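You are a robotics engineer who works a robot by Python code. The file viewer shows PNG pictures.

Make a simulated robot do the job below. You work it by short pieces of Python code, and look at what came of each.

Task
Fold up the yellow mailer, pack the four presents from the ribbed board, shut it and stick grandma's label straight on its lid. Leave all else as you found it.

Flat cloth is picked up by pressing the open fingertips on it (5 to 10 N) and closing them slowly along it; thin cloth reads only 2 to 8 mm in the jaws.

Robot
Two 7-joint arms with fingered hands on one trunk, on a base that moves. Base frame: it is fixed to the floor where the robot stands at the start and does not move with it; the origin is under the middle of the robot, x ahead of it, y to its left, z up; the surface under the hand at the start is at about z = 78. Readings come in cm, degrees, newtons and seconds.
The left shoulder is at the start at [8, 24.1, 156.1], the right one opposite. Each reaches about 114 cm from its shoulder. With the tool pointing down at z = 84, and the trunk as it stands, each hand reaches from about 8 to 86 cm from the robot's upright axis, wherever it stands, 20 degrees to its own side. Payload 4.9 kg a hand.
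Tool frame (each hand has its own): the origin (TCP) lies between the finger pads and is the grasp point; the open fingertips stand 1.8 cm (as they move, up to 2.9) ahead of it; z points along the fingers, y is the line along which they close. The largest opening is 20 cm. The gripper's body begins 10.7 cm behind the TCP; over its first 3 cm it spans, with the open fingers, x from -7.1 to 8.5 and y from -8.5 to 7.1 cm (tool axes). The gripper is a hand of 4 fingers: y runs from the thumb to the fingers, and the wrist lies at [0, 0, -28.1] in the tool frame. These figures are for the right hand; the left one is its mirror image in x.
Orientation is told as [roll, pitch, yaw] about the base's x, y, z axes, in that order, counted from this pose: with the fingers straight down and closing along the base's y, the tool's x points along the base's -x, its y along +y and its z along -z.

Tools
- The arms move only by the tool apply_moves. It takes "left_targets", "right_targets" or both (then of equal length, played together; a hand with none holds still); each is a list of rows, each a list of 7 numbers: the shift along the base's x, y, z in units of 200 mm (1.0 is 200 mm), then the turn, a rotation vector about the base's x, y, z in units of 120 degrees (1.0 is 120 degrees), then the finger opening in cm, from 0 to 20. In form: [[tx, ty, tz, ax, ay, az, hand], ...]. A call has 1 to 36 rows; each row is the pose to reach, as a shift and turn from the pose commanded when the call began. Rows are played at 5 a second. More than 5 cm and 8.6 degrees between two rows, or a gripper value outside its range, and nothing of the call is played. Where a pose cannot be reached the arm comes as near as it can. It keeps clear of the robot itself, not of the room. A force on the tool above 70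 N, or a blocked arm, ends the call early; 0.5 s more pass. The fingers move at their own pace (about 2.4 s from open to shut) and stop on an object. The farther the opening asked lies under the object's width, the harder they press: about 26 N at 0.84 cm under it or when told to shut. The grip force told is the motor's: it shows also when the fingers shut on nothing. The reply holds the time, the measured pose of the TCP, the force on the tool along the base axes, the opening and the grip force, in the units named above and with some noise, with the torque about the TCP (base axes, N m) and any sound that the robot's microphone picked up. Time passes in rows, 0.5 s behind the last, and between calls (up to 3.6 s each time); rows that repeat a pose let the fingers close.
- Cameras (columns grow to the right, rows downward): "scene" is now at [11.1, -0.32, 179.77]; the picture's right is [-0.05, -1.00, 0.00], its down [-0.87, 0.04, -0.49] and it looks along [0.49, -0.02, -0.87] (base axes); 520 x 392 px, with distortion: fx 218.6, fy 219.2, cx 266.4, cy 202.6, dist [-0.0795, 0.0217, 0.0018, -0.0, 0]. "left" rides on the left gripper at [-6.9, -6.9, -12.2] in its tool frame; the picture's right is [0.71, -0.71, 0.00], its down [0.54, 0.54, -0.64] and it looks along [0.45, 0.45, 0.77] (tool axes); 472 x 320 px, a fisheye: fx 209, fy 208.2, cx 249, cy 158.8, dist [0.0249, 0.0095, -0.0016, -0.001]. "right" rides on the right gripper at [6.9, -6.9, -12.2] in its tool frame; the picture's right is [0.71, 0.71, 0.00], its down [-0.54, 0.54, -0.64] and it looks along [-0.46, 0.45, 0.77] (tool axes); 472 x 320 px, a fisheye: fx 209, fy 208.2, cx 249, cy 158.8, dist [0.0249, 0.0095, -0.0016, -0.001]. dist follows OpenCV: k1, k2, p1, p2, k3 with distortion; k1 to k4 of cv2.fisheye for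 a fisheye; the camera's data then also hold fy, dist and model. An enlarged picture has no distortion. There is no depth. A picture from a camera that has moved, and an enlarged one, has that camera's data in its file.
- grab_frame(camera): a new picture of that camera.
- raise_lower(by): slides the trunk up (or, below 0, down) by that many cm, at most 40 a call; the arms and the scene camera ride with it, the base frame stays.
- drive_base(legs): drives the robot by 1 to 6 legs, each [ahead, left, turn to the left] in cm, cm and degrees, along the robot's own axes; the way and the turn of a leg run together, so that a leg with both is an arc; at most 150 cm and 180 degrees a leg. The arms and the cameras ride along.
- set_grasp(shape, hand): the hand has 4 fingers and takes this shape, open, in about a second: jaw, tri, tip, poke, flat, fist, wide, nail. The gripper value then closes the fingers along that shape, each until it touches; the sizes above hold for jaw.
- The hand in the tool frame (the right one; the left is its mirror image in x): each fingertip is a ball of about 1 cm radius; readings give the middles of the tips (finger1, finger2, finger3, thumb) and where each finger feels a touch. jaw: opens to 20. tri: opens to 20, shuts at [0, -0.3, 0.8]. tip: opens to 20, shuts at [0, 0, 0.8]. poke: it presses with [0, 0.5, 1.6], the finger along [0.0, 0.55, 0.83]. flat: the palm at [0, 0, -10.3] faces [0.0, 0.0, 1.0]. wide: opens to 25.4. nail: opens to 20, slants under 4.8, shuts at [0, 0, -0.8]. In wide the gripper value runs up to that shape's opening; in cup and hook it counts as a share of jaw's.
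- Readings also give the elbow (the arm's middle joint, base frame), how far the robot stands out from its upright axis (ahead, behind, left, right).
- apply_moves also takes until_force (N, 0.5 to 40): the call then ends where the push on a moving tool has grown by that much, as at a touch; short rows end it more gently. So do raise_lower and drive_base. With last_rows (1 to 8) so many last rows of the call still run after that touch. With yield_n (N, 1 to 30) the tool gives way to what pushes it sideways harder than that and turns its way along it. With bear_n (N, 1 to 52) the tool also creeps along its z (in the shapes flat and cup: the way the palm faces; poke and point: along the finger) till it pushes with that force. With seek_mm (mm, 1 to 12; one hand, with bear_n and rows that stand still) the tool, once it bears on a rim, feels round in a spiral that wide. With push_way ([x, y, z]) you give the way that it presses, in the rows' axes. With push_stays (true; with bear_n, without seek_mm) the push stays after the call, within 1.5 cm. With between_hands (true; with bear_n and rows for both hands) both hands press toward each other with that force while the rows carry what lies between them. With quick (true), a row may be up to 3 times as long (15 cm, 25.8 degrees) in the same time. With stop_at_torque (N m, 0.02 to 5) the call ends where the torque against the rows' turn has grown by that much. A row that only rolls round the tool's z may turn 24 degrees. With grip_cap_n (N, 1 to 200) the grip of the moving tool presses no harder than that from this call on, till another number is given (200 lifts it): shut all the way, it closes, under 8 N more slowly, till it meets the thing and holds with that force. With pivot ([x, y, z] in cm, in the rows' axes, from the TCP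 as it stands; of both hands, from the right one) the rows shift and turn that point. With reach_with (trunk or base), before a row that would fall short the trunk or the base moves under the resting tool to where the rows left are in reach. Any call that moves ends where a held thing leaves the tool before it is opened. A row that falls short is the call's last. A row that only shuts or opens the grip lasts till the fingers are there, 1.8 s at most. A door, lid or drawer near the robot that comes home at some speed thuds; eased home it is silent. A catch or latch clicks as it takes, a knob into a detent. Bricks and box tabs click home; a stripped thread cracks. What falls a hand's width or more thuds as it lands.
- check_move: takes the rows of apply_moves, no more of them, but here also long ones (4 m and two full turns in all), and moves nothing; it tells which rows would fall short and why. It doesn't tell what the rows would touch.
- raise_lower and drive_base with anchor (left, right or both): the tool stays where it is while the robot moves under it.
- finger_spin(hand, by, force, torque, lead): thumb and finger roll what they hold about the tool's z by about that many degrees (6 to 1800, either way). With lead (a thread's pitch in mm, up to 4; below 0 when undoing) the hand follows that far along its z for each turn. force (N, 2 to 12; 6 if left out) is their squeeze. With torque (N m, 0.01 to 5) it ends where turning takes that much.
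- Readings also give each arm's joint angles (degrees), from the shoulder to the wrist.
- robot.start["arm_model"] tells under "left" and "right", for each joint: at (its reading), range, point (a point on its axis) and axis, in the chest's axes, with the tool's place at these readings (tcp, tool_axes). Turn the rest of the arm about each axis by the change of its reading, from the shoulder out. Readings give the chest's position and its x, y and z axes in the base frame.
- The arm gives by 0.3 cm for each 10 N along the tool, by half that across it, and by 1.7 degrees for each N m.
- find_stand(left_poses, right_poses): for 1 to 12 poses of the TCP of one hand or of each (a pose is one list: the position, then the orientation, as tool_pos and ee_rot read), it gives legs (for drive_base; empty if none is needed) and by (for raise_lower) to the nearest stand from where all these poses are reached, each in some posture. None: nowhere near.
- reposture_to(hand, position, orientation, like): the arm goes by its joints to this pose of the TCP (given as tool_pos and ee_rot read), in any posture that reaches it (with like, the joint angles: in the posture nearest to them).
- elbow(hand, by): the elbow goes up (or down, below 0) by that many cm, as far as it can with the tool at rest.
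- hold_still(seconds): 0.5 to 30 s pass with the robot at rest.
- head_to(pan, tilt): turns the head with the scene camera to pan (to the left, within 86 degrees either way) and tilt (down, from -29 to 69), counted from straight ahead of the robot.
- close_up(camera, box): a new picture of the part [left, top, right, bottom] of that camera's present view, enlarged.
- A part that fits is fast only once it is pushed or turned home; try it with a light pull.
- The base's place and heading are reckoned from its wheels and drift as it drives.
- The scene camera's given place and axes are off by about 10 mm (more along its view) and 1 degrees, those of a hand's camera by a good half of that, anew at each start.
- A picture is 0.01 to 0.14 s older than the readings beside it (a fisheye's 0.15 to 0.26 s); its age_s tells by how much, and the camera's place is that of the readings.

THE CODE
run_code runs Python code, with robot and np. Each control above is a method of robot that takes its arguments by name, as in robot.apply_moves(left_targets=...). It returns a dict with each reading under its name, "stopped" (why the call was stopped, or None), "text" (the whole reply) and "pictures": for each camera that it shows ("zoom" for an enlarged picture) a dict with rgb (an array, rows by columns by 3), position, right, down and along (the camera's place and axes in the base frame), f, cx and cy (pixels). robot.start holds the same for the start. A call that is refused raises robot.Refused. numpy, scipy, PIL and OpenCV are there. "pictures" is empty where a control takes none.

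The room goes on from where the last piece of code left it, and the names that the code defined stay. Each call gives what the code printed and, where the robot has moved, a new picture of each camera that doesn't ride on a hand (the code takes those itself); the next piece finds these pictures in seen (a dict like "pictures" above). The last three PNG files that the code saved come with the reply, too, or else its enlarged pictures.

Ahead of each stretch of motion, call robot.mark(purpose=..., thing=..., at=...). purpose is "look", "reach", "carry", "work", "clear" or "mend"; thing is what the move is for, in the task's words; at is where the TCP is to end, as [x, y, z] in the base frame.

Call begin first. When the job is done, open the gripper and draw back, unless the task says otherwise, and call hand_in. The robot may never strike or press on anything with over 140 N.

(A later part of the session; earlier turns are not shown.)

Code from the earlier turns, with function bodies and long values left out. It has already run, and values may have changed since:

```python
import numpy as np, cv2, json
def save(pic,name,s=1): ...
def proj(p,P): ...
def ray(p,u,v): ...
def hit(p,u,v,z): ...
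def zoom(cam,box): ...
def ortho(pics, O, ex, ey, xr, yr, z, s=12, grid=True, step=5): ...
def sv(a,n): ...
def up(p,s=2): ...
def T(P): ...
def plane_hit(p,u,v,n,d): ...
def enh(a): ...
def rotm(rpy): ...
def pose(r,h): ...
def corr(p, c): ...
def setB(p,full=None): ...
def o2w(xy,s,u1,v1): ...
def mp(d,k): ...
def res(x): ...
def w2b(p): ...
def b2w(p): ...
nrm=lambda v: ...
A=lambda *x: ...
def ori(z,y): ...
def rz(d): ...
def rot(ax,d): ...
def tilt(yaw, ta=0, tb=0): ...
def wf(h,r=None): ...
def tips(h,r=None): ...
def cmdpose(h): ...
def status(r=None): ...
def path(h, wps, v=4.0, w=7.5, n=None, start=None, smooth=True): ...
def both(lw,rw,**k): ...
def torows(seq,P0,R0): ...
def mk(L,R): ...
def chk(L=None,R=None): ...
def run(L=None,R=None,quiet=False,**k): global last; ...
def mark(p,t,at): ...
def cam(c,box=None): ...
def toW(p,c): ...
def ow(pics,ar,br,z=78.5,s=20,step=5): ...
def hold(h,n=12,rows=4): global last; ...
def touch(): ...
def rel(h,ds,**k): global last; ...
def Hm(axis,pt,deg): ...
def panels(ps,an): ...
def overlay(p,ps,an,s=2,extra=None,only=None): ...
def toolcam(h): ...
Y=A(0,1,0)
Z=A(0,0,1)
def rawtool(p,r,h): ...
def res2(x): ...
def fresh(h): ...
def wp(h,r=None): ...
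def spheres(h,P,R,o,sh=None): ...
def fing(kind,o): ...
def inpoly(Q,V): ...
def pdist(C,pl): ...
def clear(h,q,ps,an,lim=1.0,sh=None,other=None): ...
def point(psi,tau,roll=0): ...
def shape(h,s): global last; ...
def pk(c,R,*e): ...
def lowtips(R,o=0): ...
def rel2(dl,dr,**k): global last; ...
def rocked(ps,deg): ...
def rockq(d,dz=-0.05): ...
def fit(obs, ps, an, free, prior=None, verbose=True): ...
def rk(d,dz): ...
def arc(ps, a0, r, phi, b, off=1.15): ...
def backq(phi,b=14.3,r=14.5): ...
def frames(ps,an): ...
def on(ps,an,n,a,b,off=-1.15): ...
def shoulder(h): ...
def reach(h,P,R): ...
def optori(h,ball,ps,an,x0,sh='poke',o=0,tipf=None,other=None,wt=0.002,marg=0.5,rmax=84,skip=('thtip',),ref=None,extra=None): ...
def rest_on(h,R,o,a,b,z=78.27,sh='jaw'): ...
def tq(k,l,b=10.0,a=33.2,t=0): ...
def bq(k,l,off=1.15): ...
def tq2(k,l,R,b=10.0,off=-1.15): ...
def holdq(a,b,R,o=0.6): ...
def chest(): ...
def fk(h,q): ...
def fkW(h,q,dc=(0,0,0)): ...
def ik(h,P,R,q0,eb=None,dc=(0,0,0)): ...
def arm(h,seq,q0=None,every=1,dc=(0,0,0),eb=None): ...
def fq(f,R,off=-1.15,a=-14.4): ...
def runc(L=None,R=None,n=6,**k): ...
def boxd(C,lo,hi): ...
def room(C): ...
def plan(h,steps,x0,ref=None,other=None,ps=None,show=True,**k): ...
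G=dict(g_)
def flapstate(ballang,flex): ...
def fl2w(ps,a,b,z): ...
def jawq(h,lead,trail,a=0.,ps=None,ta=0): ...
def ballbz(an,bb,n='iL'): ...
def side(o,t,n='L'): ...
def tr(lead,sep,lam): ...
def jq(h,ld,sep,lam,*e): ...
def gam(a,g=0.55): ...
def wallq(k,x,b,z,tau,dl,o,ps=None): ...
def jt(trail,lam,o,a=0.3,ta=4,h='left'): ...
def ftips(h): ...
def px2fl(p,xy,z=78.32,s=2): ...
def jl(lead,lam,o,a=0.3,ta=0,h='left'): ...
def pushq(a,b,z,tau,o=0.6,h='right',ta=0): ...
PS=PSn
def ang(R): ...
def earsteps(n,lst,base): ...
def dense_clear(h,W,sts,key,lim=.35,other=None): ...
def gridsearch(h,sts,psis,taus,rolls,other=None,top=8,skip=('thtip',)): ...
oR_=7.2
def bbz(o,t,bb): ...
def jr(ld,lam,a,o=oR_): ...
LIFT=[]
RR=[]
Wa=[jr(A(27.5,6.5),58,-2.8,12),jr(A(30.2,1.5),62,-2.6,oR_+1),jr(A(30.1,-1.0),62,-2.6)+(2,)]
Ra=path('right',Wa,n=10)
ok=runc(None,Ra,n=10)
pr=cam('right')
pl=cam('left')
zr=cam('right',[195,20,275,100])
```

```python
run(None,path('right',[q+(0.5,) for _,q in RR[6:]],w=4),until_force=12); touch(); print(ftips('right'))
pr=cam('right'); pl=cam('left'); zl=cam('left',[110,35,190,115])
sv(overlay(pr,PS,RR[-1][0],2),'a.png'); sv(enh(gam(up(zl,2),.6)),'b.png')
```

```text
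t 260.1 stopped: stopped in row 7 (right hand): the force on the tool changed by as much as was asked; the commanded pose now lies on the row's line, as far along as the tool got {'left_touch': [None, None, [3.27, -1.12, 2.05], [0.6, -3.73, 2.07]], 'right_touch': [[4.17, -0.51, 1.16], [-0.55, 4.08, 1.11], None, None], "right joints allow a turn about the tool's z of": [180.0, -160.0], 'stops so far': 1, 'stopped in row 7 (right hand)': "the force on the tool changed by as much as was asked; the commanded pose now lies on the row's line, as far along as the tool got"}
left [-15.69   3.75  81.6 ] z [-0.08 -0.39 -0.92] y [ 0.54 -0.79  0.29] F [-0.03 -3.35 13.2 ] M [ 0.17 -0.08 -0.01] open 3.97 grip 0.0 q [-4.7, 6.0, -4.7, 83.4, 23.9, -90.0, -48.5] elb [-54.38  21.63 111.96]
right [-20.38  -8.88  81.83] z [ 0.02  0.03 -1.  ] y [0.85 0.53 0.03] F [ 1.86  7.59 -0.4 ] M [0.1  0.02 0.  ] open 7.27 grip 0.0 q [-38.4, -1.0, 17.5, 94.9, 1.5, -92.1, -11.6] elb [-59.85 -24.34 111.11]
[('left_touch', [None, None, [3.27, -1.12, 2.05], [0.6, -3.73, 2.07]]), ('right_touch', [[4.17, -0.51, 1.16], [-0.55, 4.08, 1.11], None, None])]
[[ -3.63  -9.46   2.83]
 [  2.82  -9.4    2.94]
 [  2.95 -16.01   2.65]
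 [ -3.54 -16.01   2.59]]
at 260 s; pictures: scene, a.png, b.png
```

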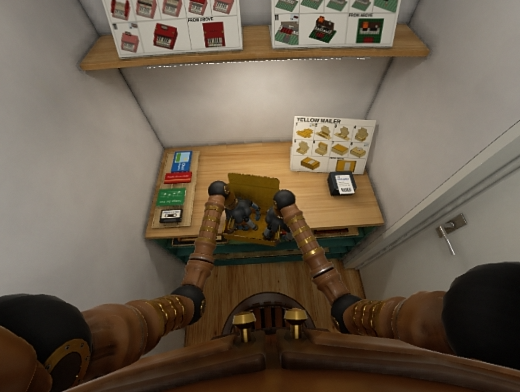

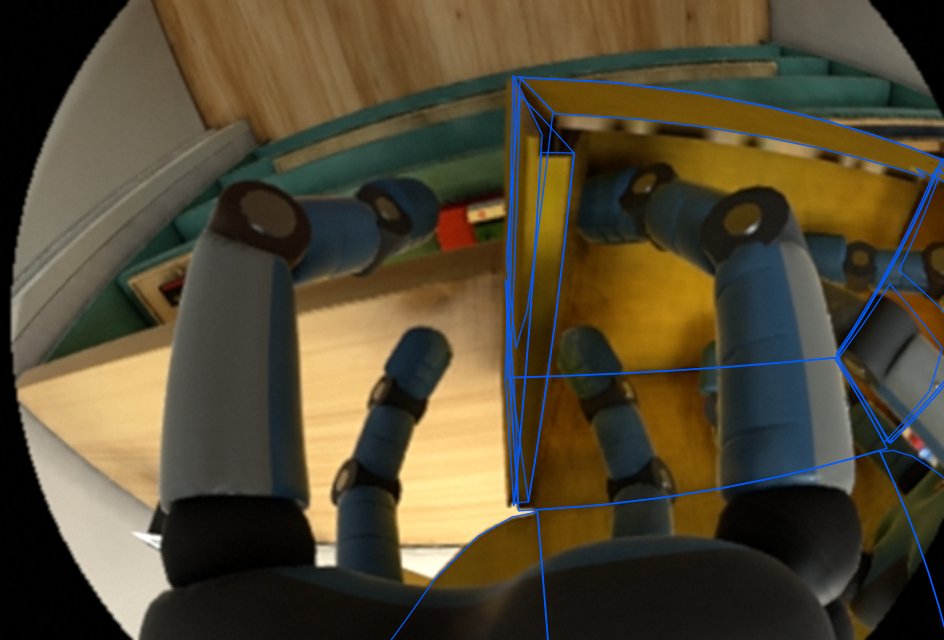

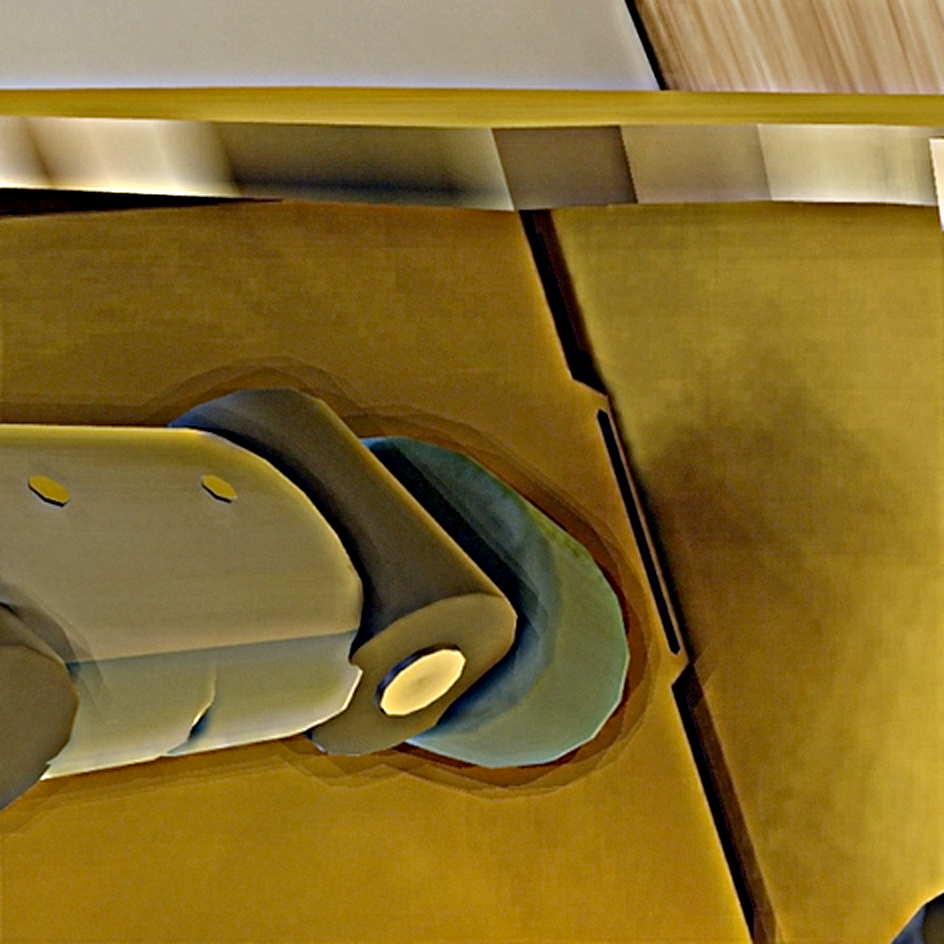

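```python
d_=-(rz(PS[3])@Y)
dr=[d_*x+Z*z_ for x,z_ in [(0.2,0.25),(0.45,0.45),(0.7,0.6),(0.95,0.6),(1.15,0.5)]]
rel2([Z*-0.45]*len(dr),dr); touch(); print(ftips('right'))
pr=cam('right'); zl=cam('left',[100,35,180,115])
sv(overlay(pr,PS,RR[-1][0],2),'a.png'); sv(enh(gam(up(zl,2),.6)),'b.png')
```

```text
t 261.6 stopped: None {'left_touch': [None, None, [2.91, -0.46, 2.01], [0.56, -2.9, 1.91]], 'right_touch': [[4.23, -0.49, 1.21], [-0.61, 4.18, 1.13], None, None], "left joints allow a turn about the tool's z of": [120.0, -220.0], "right joints allow a turn about the tool's z of": [180.0, -160.0], 'stops so far': 1}
left [-15.71   3.82  81.12] z [-0.08 -0.39 -0.92] y [ 0.54 -0.79  0.29] F [-1.41 -3.03 13.7 ] M [ 0.08 -0.06  0.  ] open 3.96 grip 0.0 q [-4.7, 6.1, -4.7, 82.5, 24.0, -89.4, -48.8] elb [-54.19  21.36 111.99]
right [-20.59  -9.99  82.28] z [ 0.02  0.03 -1.  ] y [0.85 0.53 0.03] F [2.62 8.07 1.3 ] M [ 0.09 -0.   -0.09] open 7.23 grip 0.1 q [-37.9, -1.7, 17.8, 96.3, 1.7, -92.7, -12.3] elb [-60.5  -24.72 111.  ]
[('left_touch', [None, None, [2.91, -0.46, 2.01], [0.56, -2.9, 1.91]]), ('right_touch', [[4.23, -0.49, 1.21], [-0.61, 4.18, 1.13], None, None])]
[[ -3.49 -10.42   3.38]
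 [  3.   -10.32   3.35]
 [  2.95 -16.99   3.17]
 [ -3.54 -16.97   3.11]]
at 262 s; pictures: scene, a.png, b.png
```

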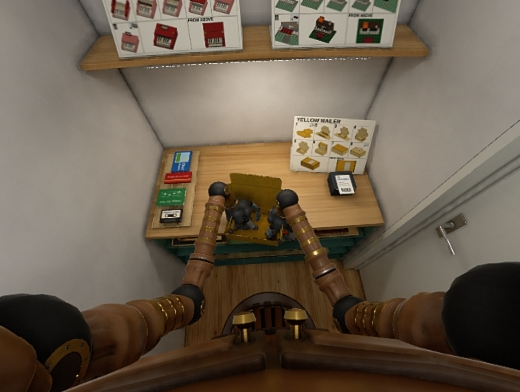

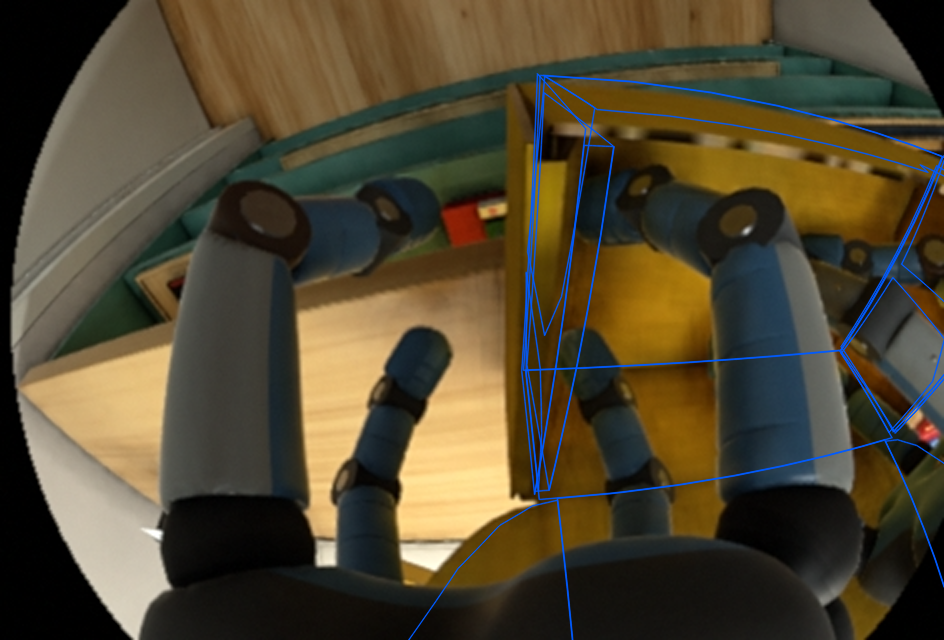

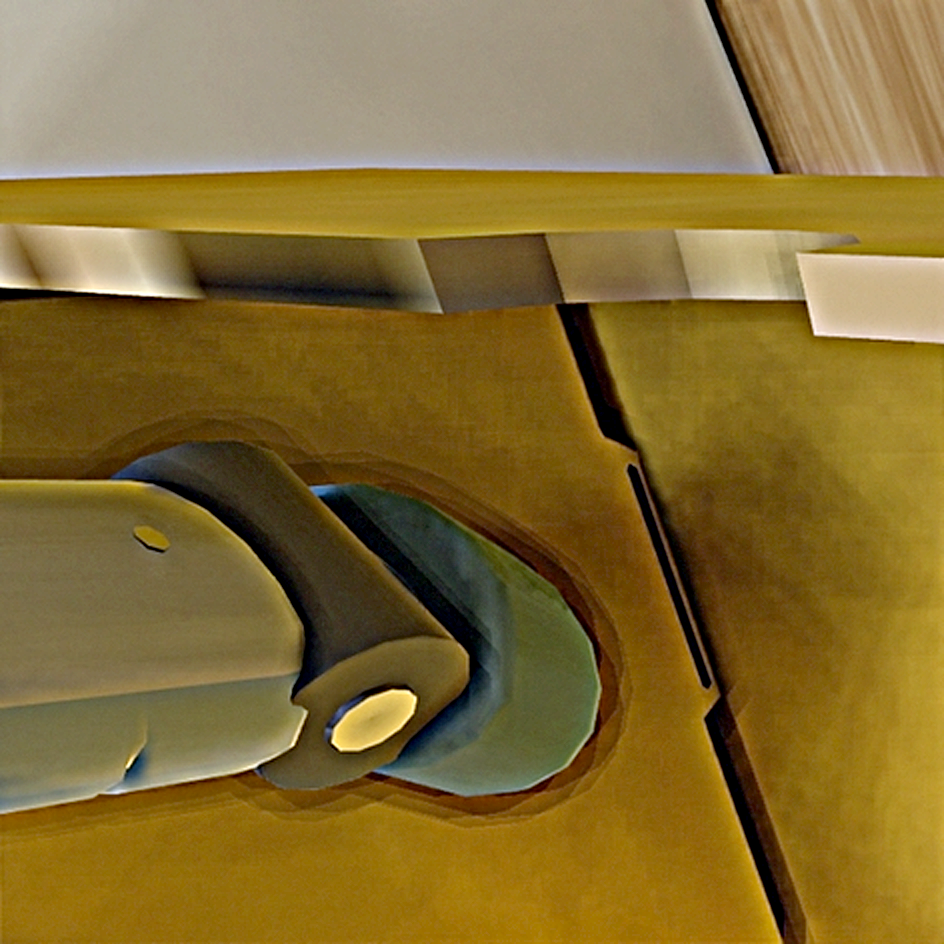

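```python
sc=cam('scene',[195,155,345,275]); pl=cam('left'); zr=cam('right',[235,30,305,100])
sv(enh(up(sc,2)),'a.png'); sv(enh(gam(up(zr,2),.7)),'b.png'); sv(overlay(pl,PS,RR[-2][0],2),'c.png')
```

```text
at 262 s; pictures: a.png, b.png, c.png
```

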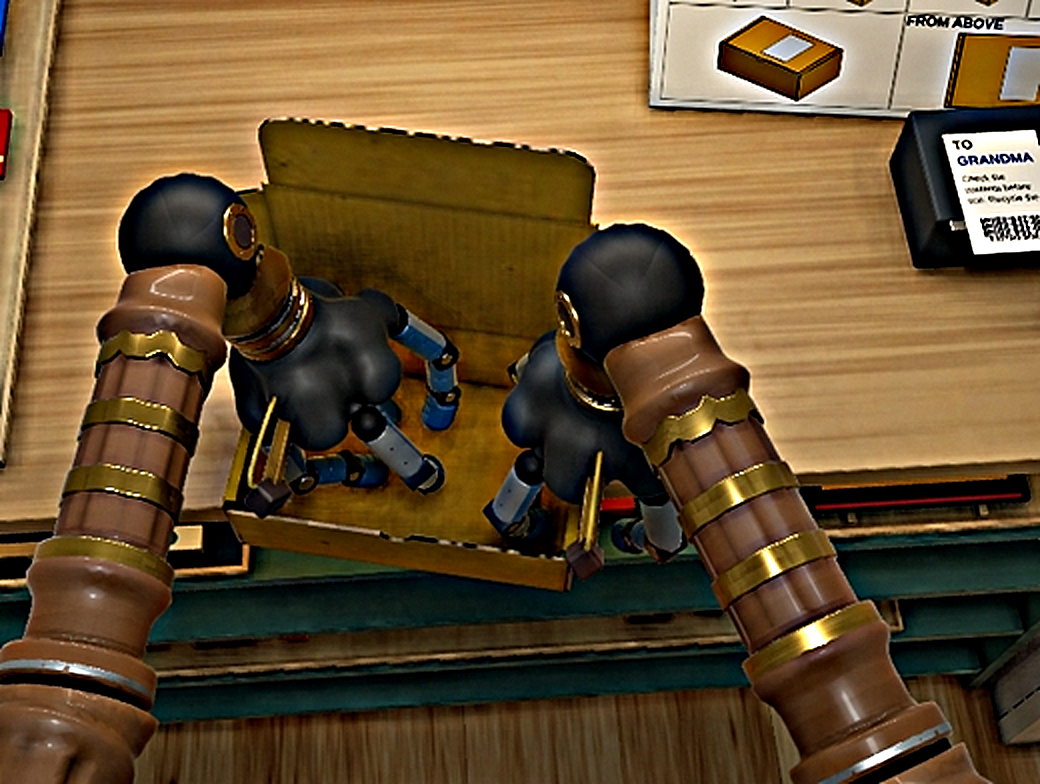

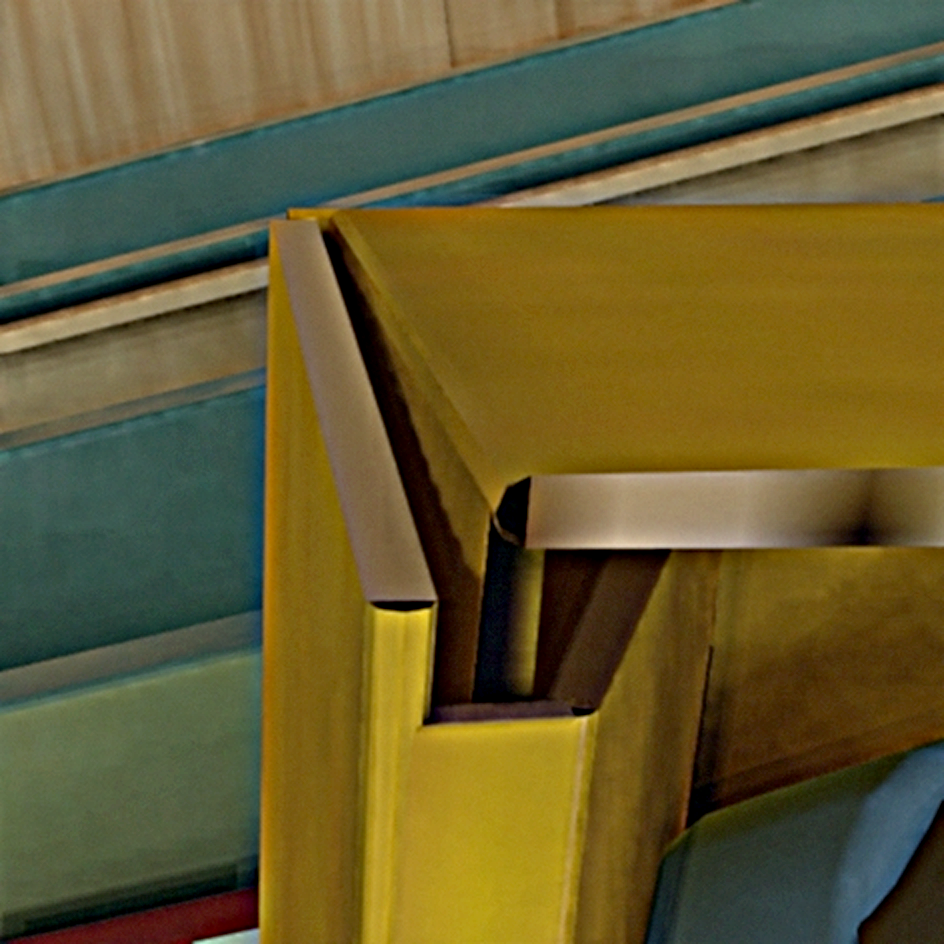

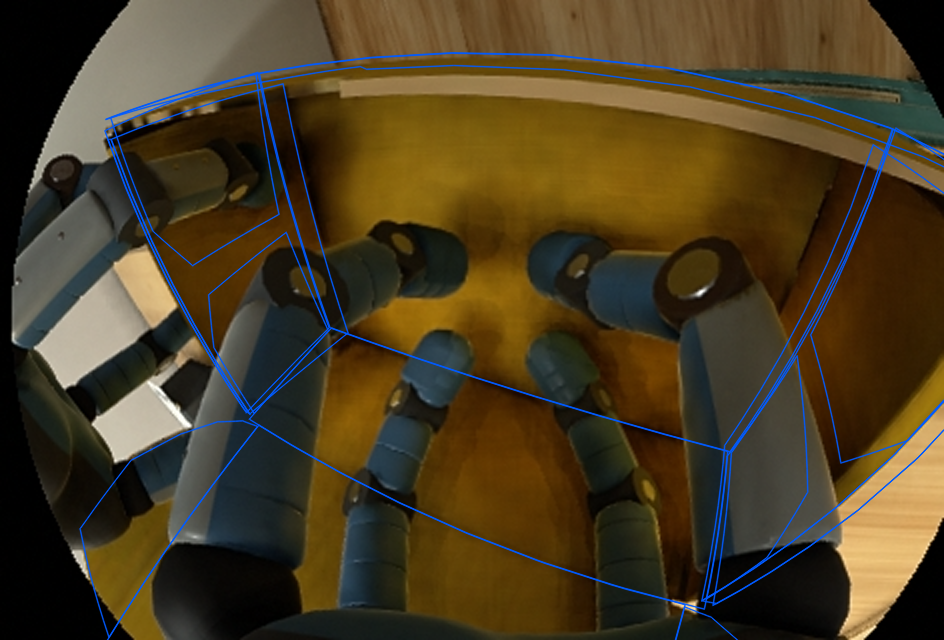

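```python
PSn,Gn=fit([(zr,2,[('oR',0,(297,222)),('oR',1,(400,603)),('f',1,(525,512)),('rR',1,(583,710))]),(pr,2,[('oR',2,(514,497))]),(sc,2,[('f',6,(240,544)),('f',5,(228,507)),('f',0,(563,590))]),(pl,2,[('f',4,(340,87))])],PS+A(0,-.9,0,0),{**G,'oR':88,'rR':100,'iR':66},['a','b','yaw','f','oR'],prior={'f':3,'oR':6})
PS=PSn; print(ftips('right'),ftips('left'))
q=jawq('right',A(10.7,2.2),A(13.65,2.3),a=-0.3)
Pl,Rl_=cmdpose('left')
run([(Pl+A(0,0,-0.35),Rl_,4.0)]*2,[(q[0],q[1],oR_),(q[0],q[1],0)]); touch(); print(ftips('right'))
pr=cam('right'); zl=cam('left',[100,35,180,115]); zr=cam('right',[225,50,295,120])
sv(overlay(pr,PS,RR[-1][0],2),'a.png'); sv(enh(gam(up(zl,2),.6)),'b.png'); sv(enh(gam(up(zr,2),.7)),'c.png')
```

```text
{'a': (-17.11, 0.1), 'b': (2.3, 0.1), 'yaw': (-12.4, 0.3), 'f': (87.86, 0.9), 'oR': (88.26, 0.9)} rms cm 0.09
[[ -3.81  -9.65   3.38]
 [  2.68  -9.62   3.35]
 [  2.56 -16.29   3.17]
 [ -3.93 -16.2    3.11]] [[-0.98 -0.41  2.89]
 [ 3.21 -0.51  2.98]
 [ 3.31  3.28  1.22]
 [-0.77  3.26  1.44]]
t 264.3 stopped: None {'left_touch': [None, None, [2.89, -0.69, 1.89], [0.6, -2.96, 1.97]], 'right_touch': [[1.72, -0.18, 0.46], [-0.25, 1.7, 0.47], [-0.52, 0.12, 0.45], None], "left joints allow a turn about the tool's z of": [120.0, -220.0], "right joints allow a turn about the tool's z of": [180.0, -160.0], 'stops so far': 1}
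left [-15.61   3.83  81.07] z [-0.08 -0.38 -0.92] y [ 0.54 -0.79  0.28] F [ 0.3  -1.97 22.6 ] M [ 0.36  0.15 -0.04] open 4.0 grip 0.0 q [-4.7, 6.4, -4.7, 82.2, 23.6, -89.5, -48.7] elb [-54.13  21.49 112.06]
right [-20.29  -9.72  81.19] z [-0.01 -0.04 -1.  ] y [ 0.84  0.54 -0.03] F [-1.03 -5.18  0.4 ] M [-0.01 -0.02  0.  ] open 2.69 grip 25.9 q [-38.4, 1.2, 17.2, 91.6, -2.1, -94.2, -11.7] elb [-58.95 -23.11 111.58]
[('left_touch', [None, None, [2.89, -0.69, 1.89], [0.6, -2.96, 1.97]]), ('right_touch', [[1.72, -0.18, 0.46], [-0.25, 1.7, 0.47], [-0.52, 0.12, 0.45], None])]
[[ -1.68 -10.88   2.79]
 [  0.98 -10.84   2.68]
 [  0.23 -13.19   2.35]
 [ -1.02 -13.29   2.46]]
at 264 s; pictures: scene, a.png, b.png, c.png
```

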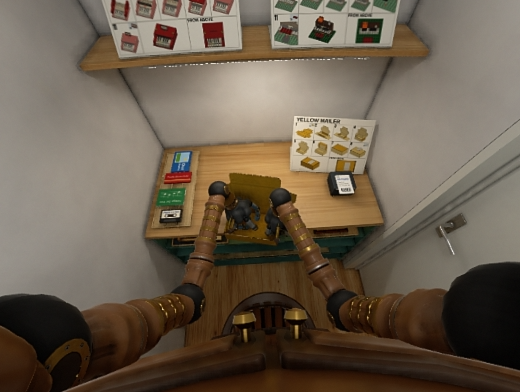

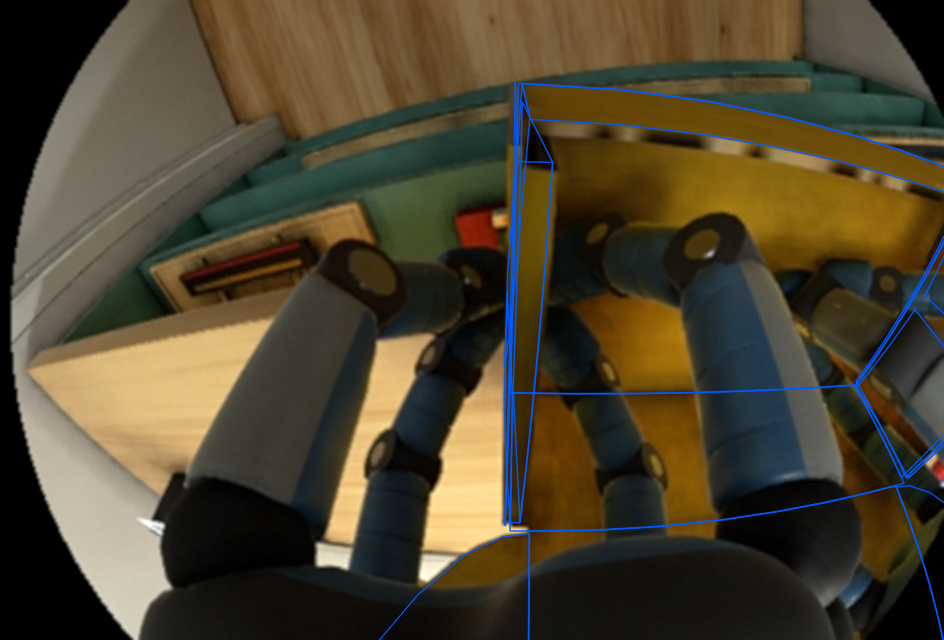

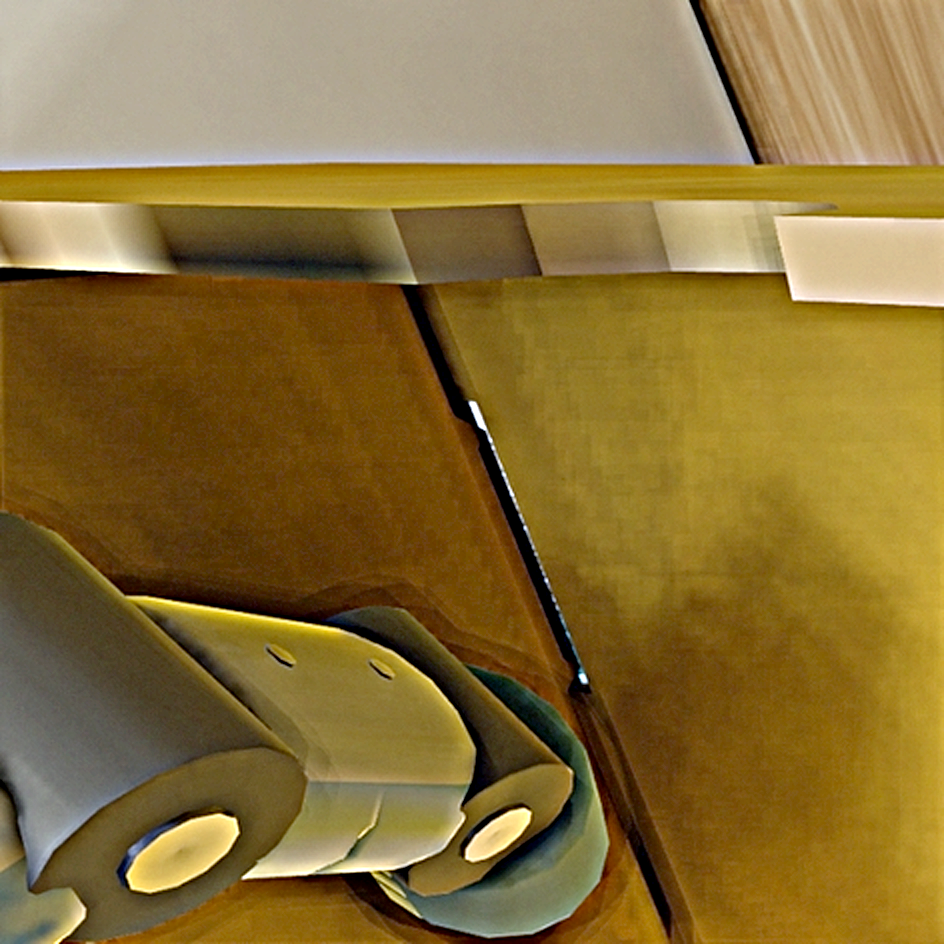

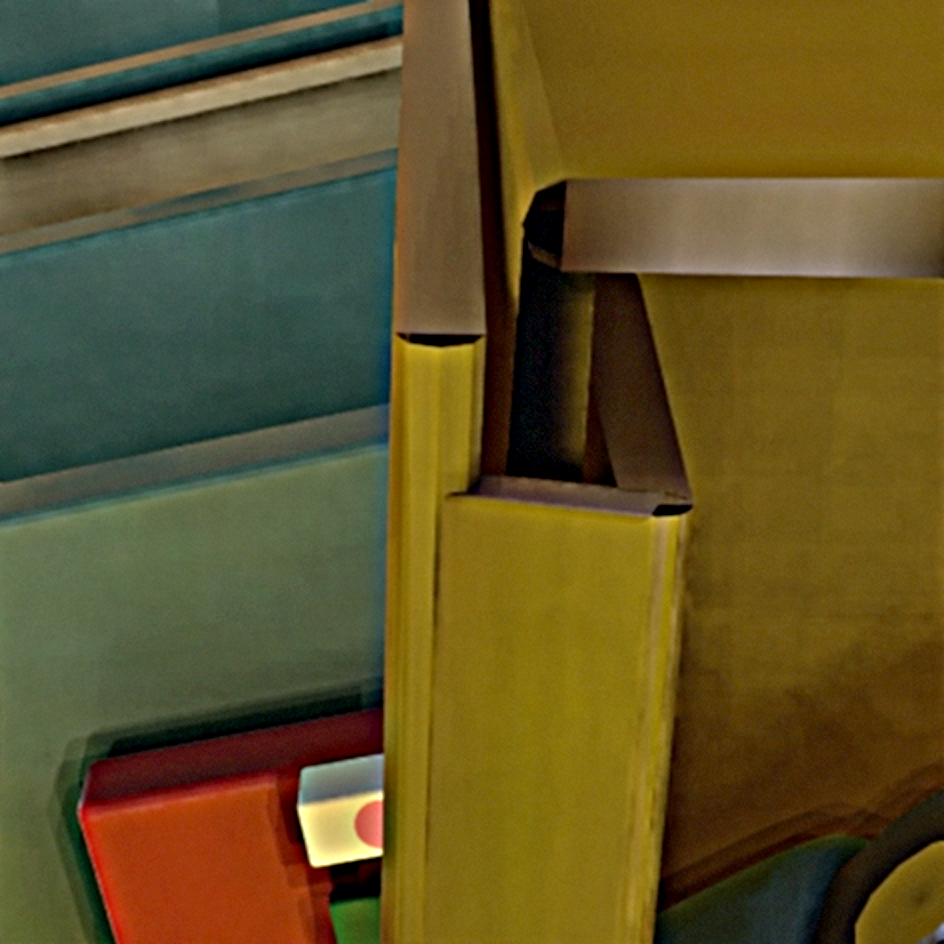

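```python
Pn,Rn=wp('right')
Wt=[jr(A(9.4,5.0),3,0,6.0),jr(A(9.9,8.7),12,0.7,6.0),jr(A(11.0,10.0),18,1.1,6.0),jr(A(12.15,9.75),20,1.2,6.0)]
Ra=[(Pn+A(0,0,-0.15),Rn,4.5),(Pn+A(0,0,0.3),Rn,6.0)]; Ra+=path('right',[w+(2.2,) for w in Wt],w=6,start=Ra[-1])
G.update(oR=89.5,rR=82,iR=98,efR=90,ekR=90)
print([clear('right',q,PS,G,lim=.4,other=(*wp('left'),4)) for q in Ra[2:]])
mark('work','press mailer right wall tabs home',Wt[-1][0])
run(None,Ra); touch(); print(ftips('right'))
pr=cam('right'); zl=cam('left',[100,35,180,115])
sv(overlay(pr,PS,G,2),'a.png'); sv(enh(gam(up(zl,2),.6)),'b.png')
```

```text
[{}, {}, {}, {}, {}]
t 266.4 stopped: None {'left_touch': [None, None, [2.74, -0.7, 1.88], [0.64, -2.88, 1.83]], "right joints allow a turn about the tool's z of": [190.0, -150.0], 'heard': 'click, click, click, click', 'stops so far': 1}
left [-15.63   3.87  81.04] z [-0.08 -0.39 -0.92] y [ 0.55 -0.79  0.28] F [-1.31 -1.42 22.7 ] M [0.33 0.03 0.14] open 4.04 grip 0.0 q [-4.7, 6.3, -4.7, 82.2, 23.6, -89.4, -48.6] elb [-54.04  21.73 111.97]
right [-19.14 -12.45  87.98] z [ 0.08  0.34 -0.94] y [0.83 0.5  0.25] F [0.23 0.22 1.1 ] M [ 0.   -0.03  0.01] open 6.19 grip 0.1 q [-30.6, -5.1, 23.4, 105.0, 21.0, -92.6, -23.3] elb [-62.84 -26.65 111.16]
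[('left_touch', [None, None, [2.74, -0.7, 1.88], [0.64, -2.88, 1.83]])]
[[ -1.6  -12.02  10.21]
 [  4.18 -11.95  10.19]
 [  4.11 -17.36   8.21]
 [ -1.52 -17.39   8.16]]
at 266 s; pictures: scene, a.png, b.png
```

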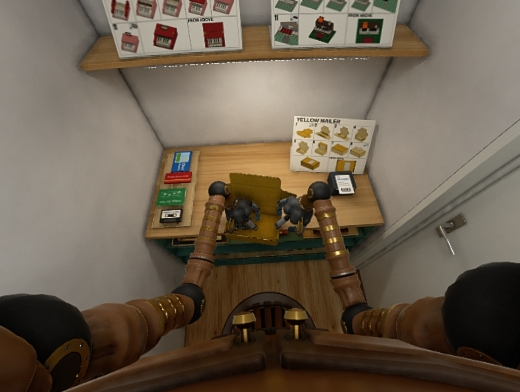

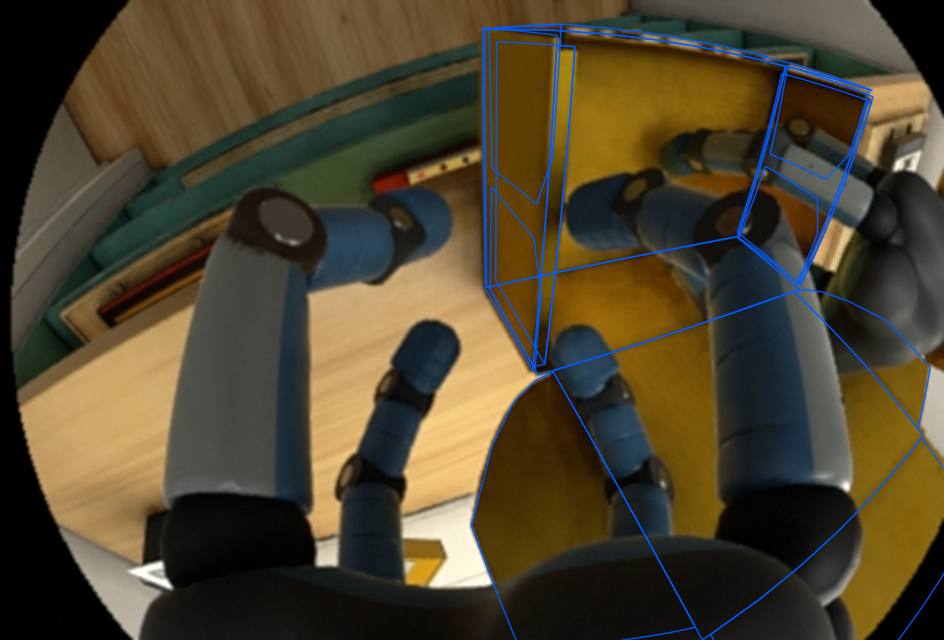

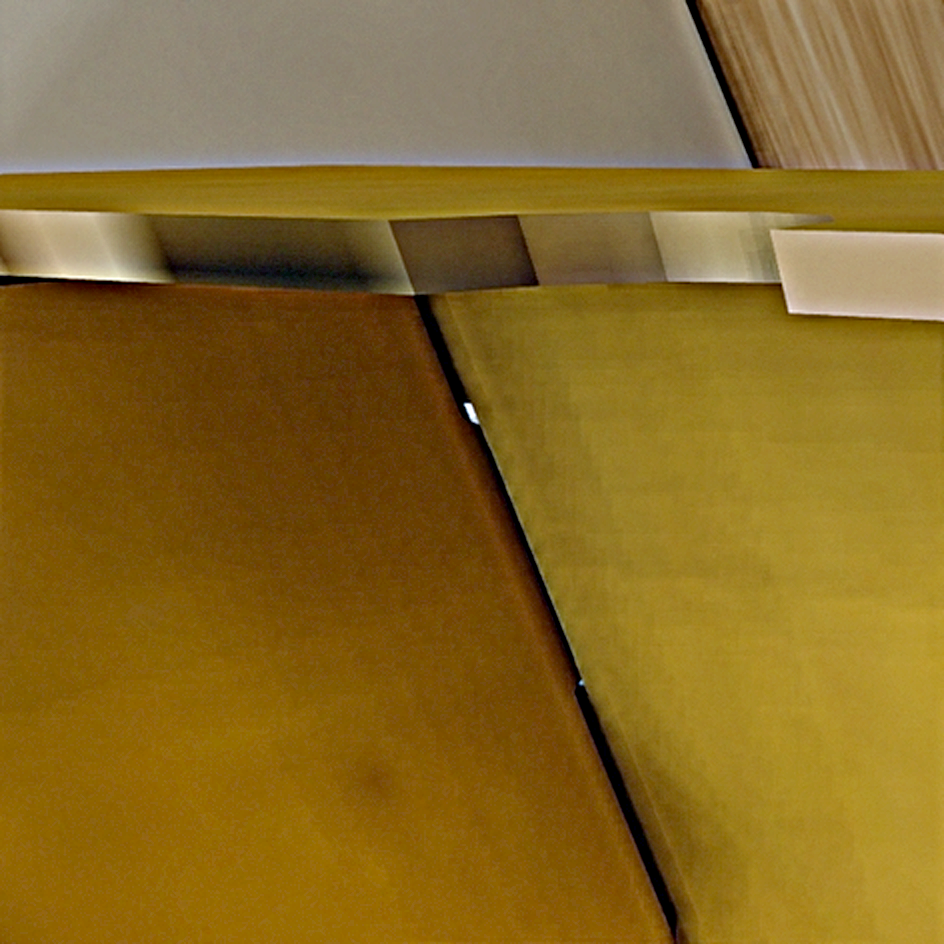

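```python
import inspect
s0=cam('scene'); sb=cam('scene',[195,155,345,275]); pl=cam('left'); pr=cam('right')
sv(up(s0,3),'a.png'); sv(overlay(sb,PS,G,2),'b.png'); sv(np.vstack([up(pl,2),up(pr,2)]),'c.png')
status(); print(G,PS)
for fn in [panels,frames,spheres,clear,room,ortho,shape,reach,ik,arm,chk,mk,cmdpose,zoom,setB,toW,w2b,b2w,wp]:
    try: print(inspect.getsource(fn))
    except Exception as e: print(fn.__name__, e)
```

```text
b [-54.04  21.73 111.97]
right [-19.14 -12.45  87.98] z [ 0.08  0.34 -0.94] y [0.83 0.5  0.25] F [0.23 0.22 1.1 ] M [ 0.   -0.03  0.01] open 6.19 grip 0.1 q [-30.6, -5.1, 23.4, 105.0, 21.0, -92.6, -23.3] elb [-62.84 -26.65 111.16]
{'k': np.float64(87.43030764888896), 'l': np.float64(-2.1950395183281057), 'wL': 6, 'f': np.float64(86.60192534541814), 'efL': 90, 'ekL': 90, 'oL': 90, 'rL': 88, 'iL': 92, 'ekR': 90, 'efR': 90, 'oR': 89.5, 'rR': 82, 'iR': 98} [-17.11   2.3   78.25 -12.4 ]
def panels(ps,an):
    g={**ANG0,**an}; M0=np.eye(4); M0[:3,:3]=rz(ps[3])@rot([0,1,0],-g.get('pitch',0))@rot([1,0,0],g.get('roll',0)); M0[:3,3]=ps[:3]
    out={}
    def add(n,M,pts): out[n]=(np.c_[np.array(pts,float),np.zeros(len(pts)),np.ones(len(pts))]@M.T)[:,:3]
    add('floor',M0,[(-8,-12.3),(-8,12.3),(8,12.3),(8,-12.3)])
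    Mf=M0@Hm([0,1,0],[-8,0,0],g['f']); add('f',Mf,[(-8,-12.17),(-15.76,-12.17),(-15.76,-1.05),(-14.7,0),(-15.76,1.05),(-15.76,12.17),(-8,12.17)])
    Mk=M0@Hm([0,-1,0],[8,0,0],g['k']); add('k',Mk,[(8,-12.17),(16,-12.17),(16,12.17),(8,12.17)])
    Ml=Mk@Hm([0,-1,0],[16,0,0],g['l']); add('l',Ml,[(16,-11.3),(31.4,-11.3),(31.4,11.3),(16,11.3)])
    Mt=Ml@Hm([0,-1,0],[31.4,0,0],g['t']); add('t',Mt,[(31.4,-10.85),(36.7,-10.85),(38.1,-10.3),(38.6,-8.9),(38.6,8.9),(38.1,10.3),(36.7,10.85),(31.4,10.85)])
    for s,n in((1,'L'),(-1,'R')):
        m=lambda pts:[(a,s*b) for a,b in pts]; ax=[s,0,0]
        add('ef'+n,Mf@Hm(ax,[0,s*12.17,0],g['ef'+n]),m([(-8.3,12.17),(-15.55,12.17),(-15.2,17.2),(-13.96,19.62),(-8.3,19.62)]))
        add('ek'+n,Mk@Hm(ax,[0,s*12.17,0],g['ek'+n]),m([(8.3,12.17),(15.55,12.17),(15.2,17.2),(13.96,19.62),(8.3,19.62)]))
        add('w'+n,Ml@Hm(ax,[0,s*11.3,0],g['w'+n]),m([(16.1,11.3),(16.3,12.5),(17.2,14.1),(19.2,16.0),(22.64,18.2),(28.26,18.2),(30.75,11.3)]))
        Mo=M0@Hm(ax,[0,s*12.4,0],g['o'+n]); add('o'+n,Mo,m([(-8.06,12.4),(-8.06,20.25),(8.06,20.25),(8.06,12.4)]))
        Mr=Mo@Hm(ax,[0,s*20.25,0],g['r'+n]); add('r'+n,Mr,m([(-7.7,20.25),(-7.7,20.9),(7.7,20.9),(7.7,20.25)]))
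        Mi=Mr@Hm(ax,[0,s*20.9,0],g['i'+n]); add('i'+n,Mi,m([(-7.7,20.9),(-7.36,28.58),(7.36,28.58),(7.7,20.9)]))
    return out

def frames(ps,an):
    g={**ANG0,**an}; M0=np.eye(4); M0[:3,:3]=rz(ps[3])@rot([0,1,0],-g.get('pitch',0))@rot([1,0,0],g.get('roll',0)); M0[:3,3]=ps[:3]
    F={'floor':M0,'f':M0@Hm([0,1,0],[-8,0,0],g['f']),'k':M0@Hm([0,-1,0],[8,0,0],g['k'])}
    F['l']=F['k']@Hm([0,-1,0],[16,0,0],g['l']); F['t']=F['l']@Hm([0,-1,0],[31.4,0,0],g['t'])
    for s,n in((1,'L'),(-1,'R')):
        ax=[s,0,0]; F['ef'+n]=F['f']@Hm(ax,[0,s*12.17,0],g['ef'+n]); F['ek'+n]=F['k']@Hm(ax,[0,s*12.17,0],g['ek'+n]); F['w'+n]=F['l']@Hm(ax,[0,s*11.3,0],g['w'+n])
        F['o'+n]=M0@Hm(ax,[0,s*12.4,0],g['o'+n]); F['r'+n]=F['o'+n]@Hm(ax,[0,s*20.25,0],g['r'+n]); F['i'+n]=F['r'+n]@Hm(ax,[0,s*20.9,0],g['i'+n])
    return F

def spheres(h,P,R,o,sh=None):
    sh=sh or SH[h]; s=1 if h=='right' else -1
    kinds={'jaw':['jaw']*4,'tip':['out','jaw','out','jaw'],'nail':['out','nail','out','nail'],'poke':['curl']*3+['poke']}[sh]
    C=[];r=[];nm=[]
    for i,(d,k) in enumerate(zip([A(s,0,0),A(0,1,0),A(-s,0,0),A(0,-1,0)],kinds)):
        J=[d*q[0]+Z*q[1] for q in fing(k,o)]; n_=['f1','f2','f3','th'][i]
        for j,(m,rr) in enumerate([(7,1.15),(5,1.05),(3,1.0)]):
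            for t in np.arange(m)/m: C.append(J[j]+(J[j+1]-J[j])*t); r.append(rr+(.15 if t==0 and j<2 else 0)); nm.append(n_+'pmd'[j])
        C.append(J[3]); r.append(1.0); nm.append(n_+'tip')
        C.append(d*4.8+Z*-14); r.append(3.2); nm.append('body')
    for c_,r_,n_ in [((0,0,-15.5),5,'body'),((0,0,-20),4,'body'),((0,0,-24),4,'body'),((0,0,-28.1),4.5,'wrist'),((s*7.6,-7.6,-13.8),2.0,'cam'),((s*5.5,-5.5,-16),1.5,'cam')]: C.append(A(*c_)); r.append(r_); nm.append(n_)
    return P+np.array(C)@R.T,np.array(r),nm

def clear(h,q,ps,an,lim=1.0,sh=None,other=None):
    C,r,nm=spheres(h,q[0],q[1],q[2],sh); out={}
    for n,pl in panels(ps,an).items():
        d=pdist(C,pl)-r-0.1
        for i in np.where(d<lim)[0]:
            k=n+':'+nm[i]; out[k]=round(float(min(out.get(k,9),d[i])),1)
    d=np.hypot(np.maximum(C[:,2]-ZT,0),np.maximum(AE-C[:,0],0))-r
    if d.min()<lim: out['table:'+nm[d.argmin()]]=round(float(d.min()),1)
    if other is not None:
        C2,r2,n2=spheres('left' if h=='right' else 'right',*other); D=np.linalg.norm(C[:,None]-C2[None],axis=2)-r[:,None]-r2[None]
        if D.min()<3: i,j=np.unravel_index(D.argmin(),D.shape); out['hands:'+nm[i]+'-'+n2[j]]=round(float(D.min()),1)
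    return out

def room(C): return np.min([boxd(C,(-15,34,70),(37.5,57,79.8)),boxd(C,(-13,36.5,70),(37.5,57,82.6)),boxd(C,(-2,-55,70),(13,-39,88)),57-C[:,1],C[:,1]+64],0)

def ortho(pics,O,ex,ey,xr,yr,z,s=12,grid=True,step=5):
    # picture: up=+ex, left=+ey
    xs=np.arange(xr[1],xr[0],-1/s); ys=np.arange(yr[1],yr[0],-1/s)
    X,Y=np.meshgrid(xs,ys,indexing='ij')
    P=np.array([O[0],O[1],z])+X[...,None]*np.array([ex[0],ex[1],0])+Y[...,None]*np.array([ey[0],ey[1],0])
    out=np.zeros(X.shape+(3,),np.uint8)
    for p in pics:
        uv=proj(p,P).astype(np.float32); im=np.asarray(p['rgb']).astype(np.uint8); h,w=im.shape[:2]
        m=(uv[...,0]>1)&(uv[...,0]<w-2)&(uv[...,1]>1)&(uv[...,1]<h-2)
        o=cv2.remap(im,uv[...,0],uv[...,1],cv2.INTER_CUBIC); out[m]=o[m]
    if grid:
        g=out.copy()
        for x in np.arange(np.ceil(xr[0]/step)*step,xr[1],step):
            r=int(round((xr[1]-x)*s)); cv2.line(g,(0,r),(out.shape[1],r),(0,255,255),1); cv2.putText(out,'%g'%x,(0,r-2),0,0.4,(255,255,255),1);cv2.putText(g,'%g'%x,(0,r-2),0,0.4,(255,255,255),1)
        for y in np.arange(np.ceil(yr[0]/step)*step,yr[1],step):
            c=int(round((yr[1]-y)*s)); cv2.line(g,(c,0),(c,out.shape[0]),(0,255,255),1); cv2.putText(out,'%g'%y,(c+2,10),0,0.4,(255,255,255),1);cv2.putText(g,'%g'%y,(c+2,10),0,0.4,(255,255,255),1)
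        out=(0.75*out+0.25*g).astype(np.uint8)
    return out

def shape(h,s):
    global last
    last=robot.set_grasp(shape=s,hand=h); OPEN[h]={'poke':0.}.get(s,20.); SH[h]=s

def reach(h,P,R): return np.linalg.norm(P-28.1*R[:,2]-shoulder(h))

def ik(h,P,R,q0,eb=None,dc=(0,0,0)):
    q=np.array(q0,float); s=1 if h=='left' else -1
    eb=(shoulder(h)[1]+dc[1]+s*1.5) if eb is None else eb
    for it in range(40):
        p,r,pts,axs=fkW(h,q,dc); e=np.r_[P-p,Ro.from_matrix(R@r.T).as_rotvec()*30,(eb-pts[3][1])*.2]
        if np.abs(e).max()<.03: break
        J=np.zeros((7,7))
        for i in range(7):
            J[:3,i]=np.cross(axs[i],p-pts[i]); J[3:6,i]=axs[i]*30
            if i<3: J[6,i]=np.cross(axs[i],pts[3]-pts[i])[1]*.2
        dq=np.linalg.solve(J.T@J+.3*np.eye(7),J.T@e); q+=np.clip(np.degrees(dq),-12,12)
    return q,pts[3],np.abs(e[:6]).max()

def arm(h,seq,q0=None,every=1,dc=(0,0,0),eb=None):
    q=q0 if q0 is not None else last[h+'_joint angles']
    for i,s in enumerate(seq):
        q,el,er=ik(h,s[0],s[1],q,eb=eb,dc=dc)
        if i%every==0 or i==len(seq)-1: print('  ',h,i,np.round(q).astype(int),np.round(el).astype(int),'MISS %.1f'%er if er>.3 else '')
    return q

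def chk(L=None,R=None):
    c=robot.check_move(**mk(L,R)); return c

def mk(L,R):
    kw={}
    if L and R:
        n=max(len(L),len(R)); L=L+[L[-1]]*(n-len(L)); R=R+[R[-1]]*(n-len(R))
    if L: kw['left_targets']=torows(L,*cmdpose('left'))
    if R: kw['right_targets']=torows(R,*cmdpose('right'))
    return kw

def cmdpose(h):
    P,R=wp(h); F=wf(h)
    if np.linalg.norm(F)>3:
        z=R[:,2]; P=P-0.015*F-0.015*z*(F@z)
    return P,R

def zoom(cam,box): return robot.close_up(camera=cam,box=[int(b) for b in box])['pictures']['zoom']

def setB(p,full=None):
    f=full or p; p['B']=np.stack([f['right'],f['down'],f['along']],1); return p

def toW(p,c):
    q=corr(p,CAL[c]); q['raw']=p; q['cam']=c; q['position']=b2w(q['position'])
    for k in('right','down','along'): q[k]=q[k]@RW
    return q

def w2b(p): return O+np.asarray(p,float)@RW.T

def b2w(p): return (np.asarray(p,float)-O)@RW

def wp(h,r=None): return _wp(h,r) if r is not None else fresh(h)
at 266 s; pictures: a.png, b.png, c.png
```

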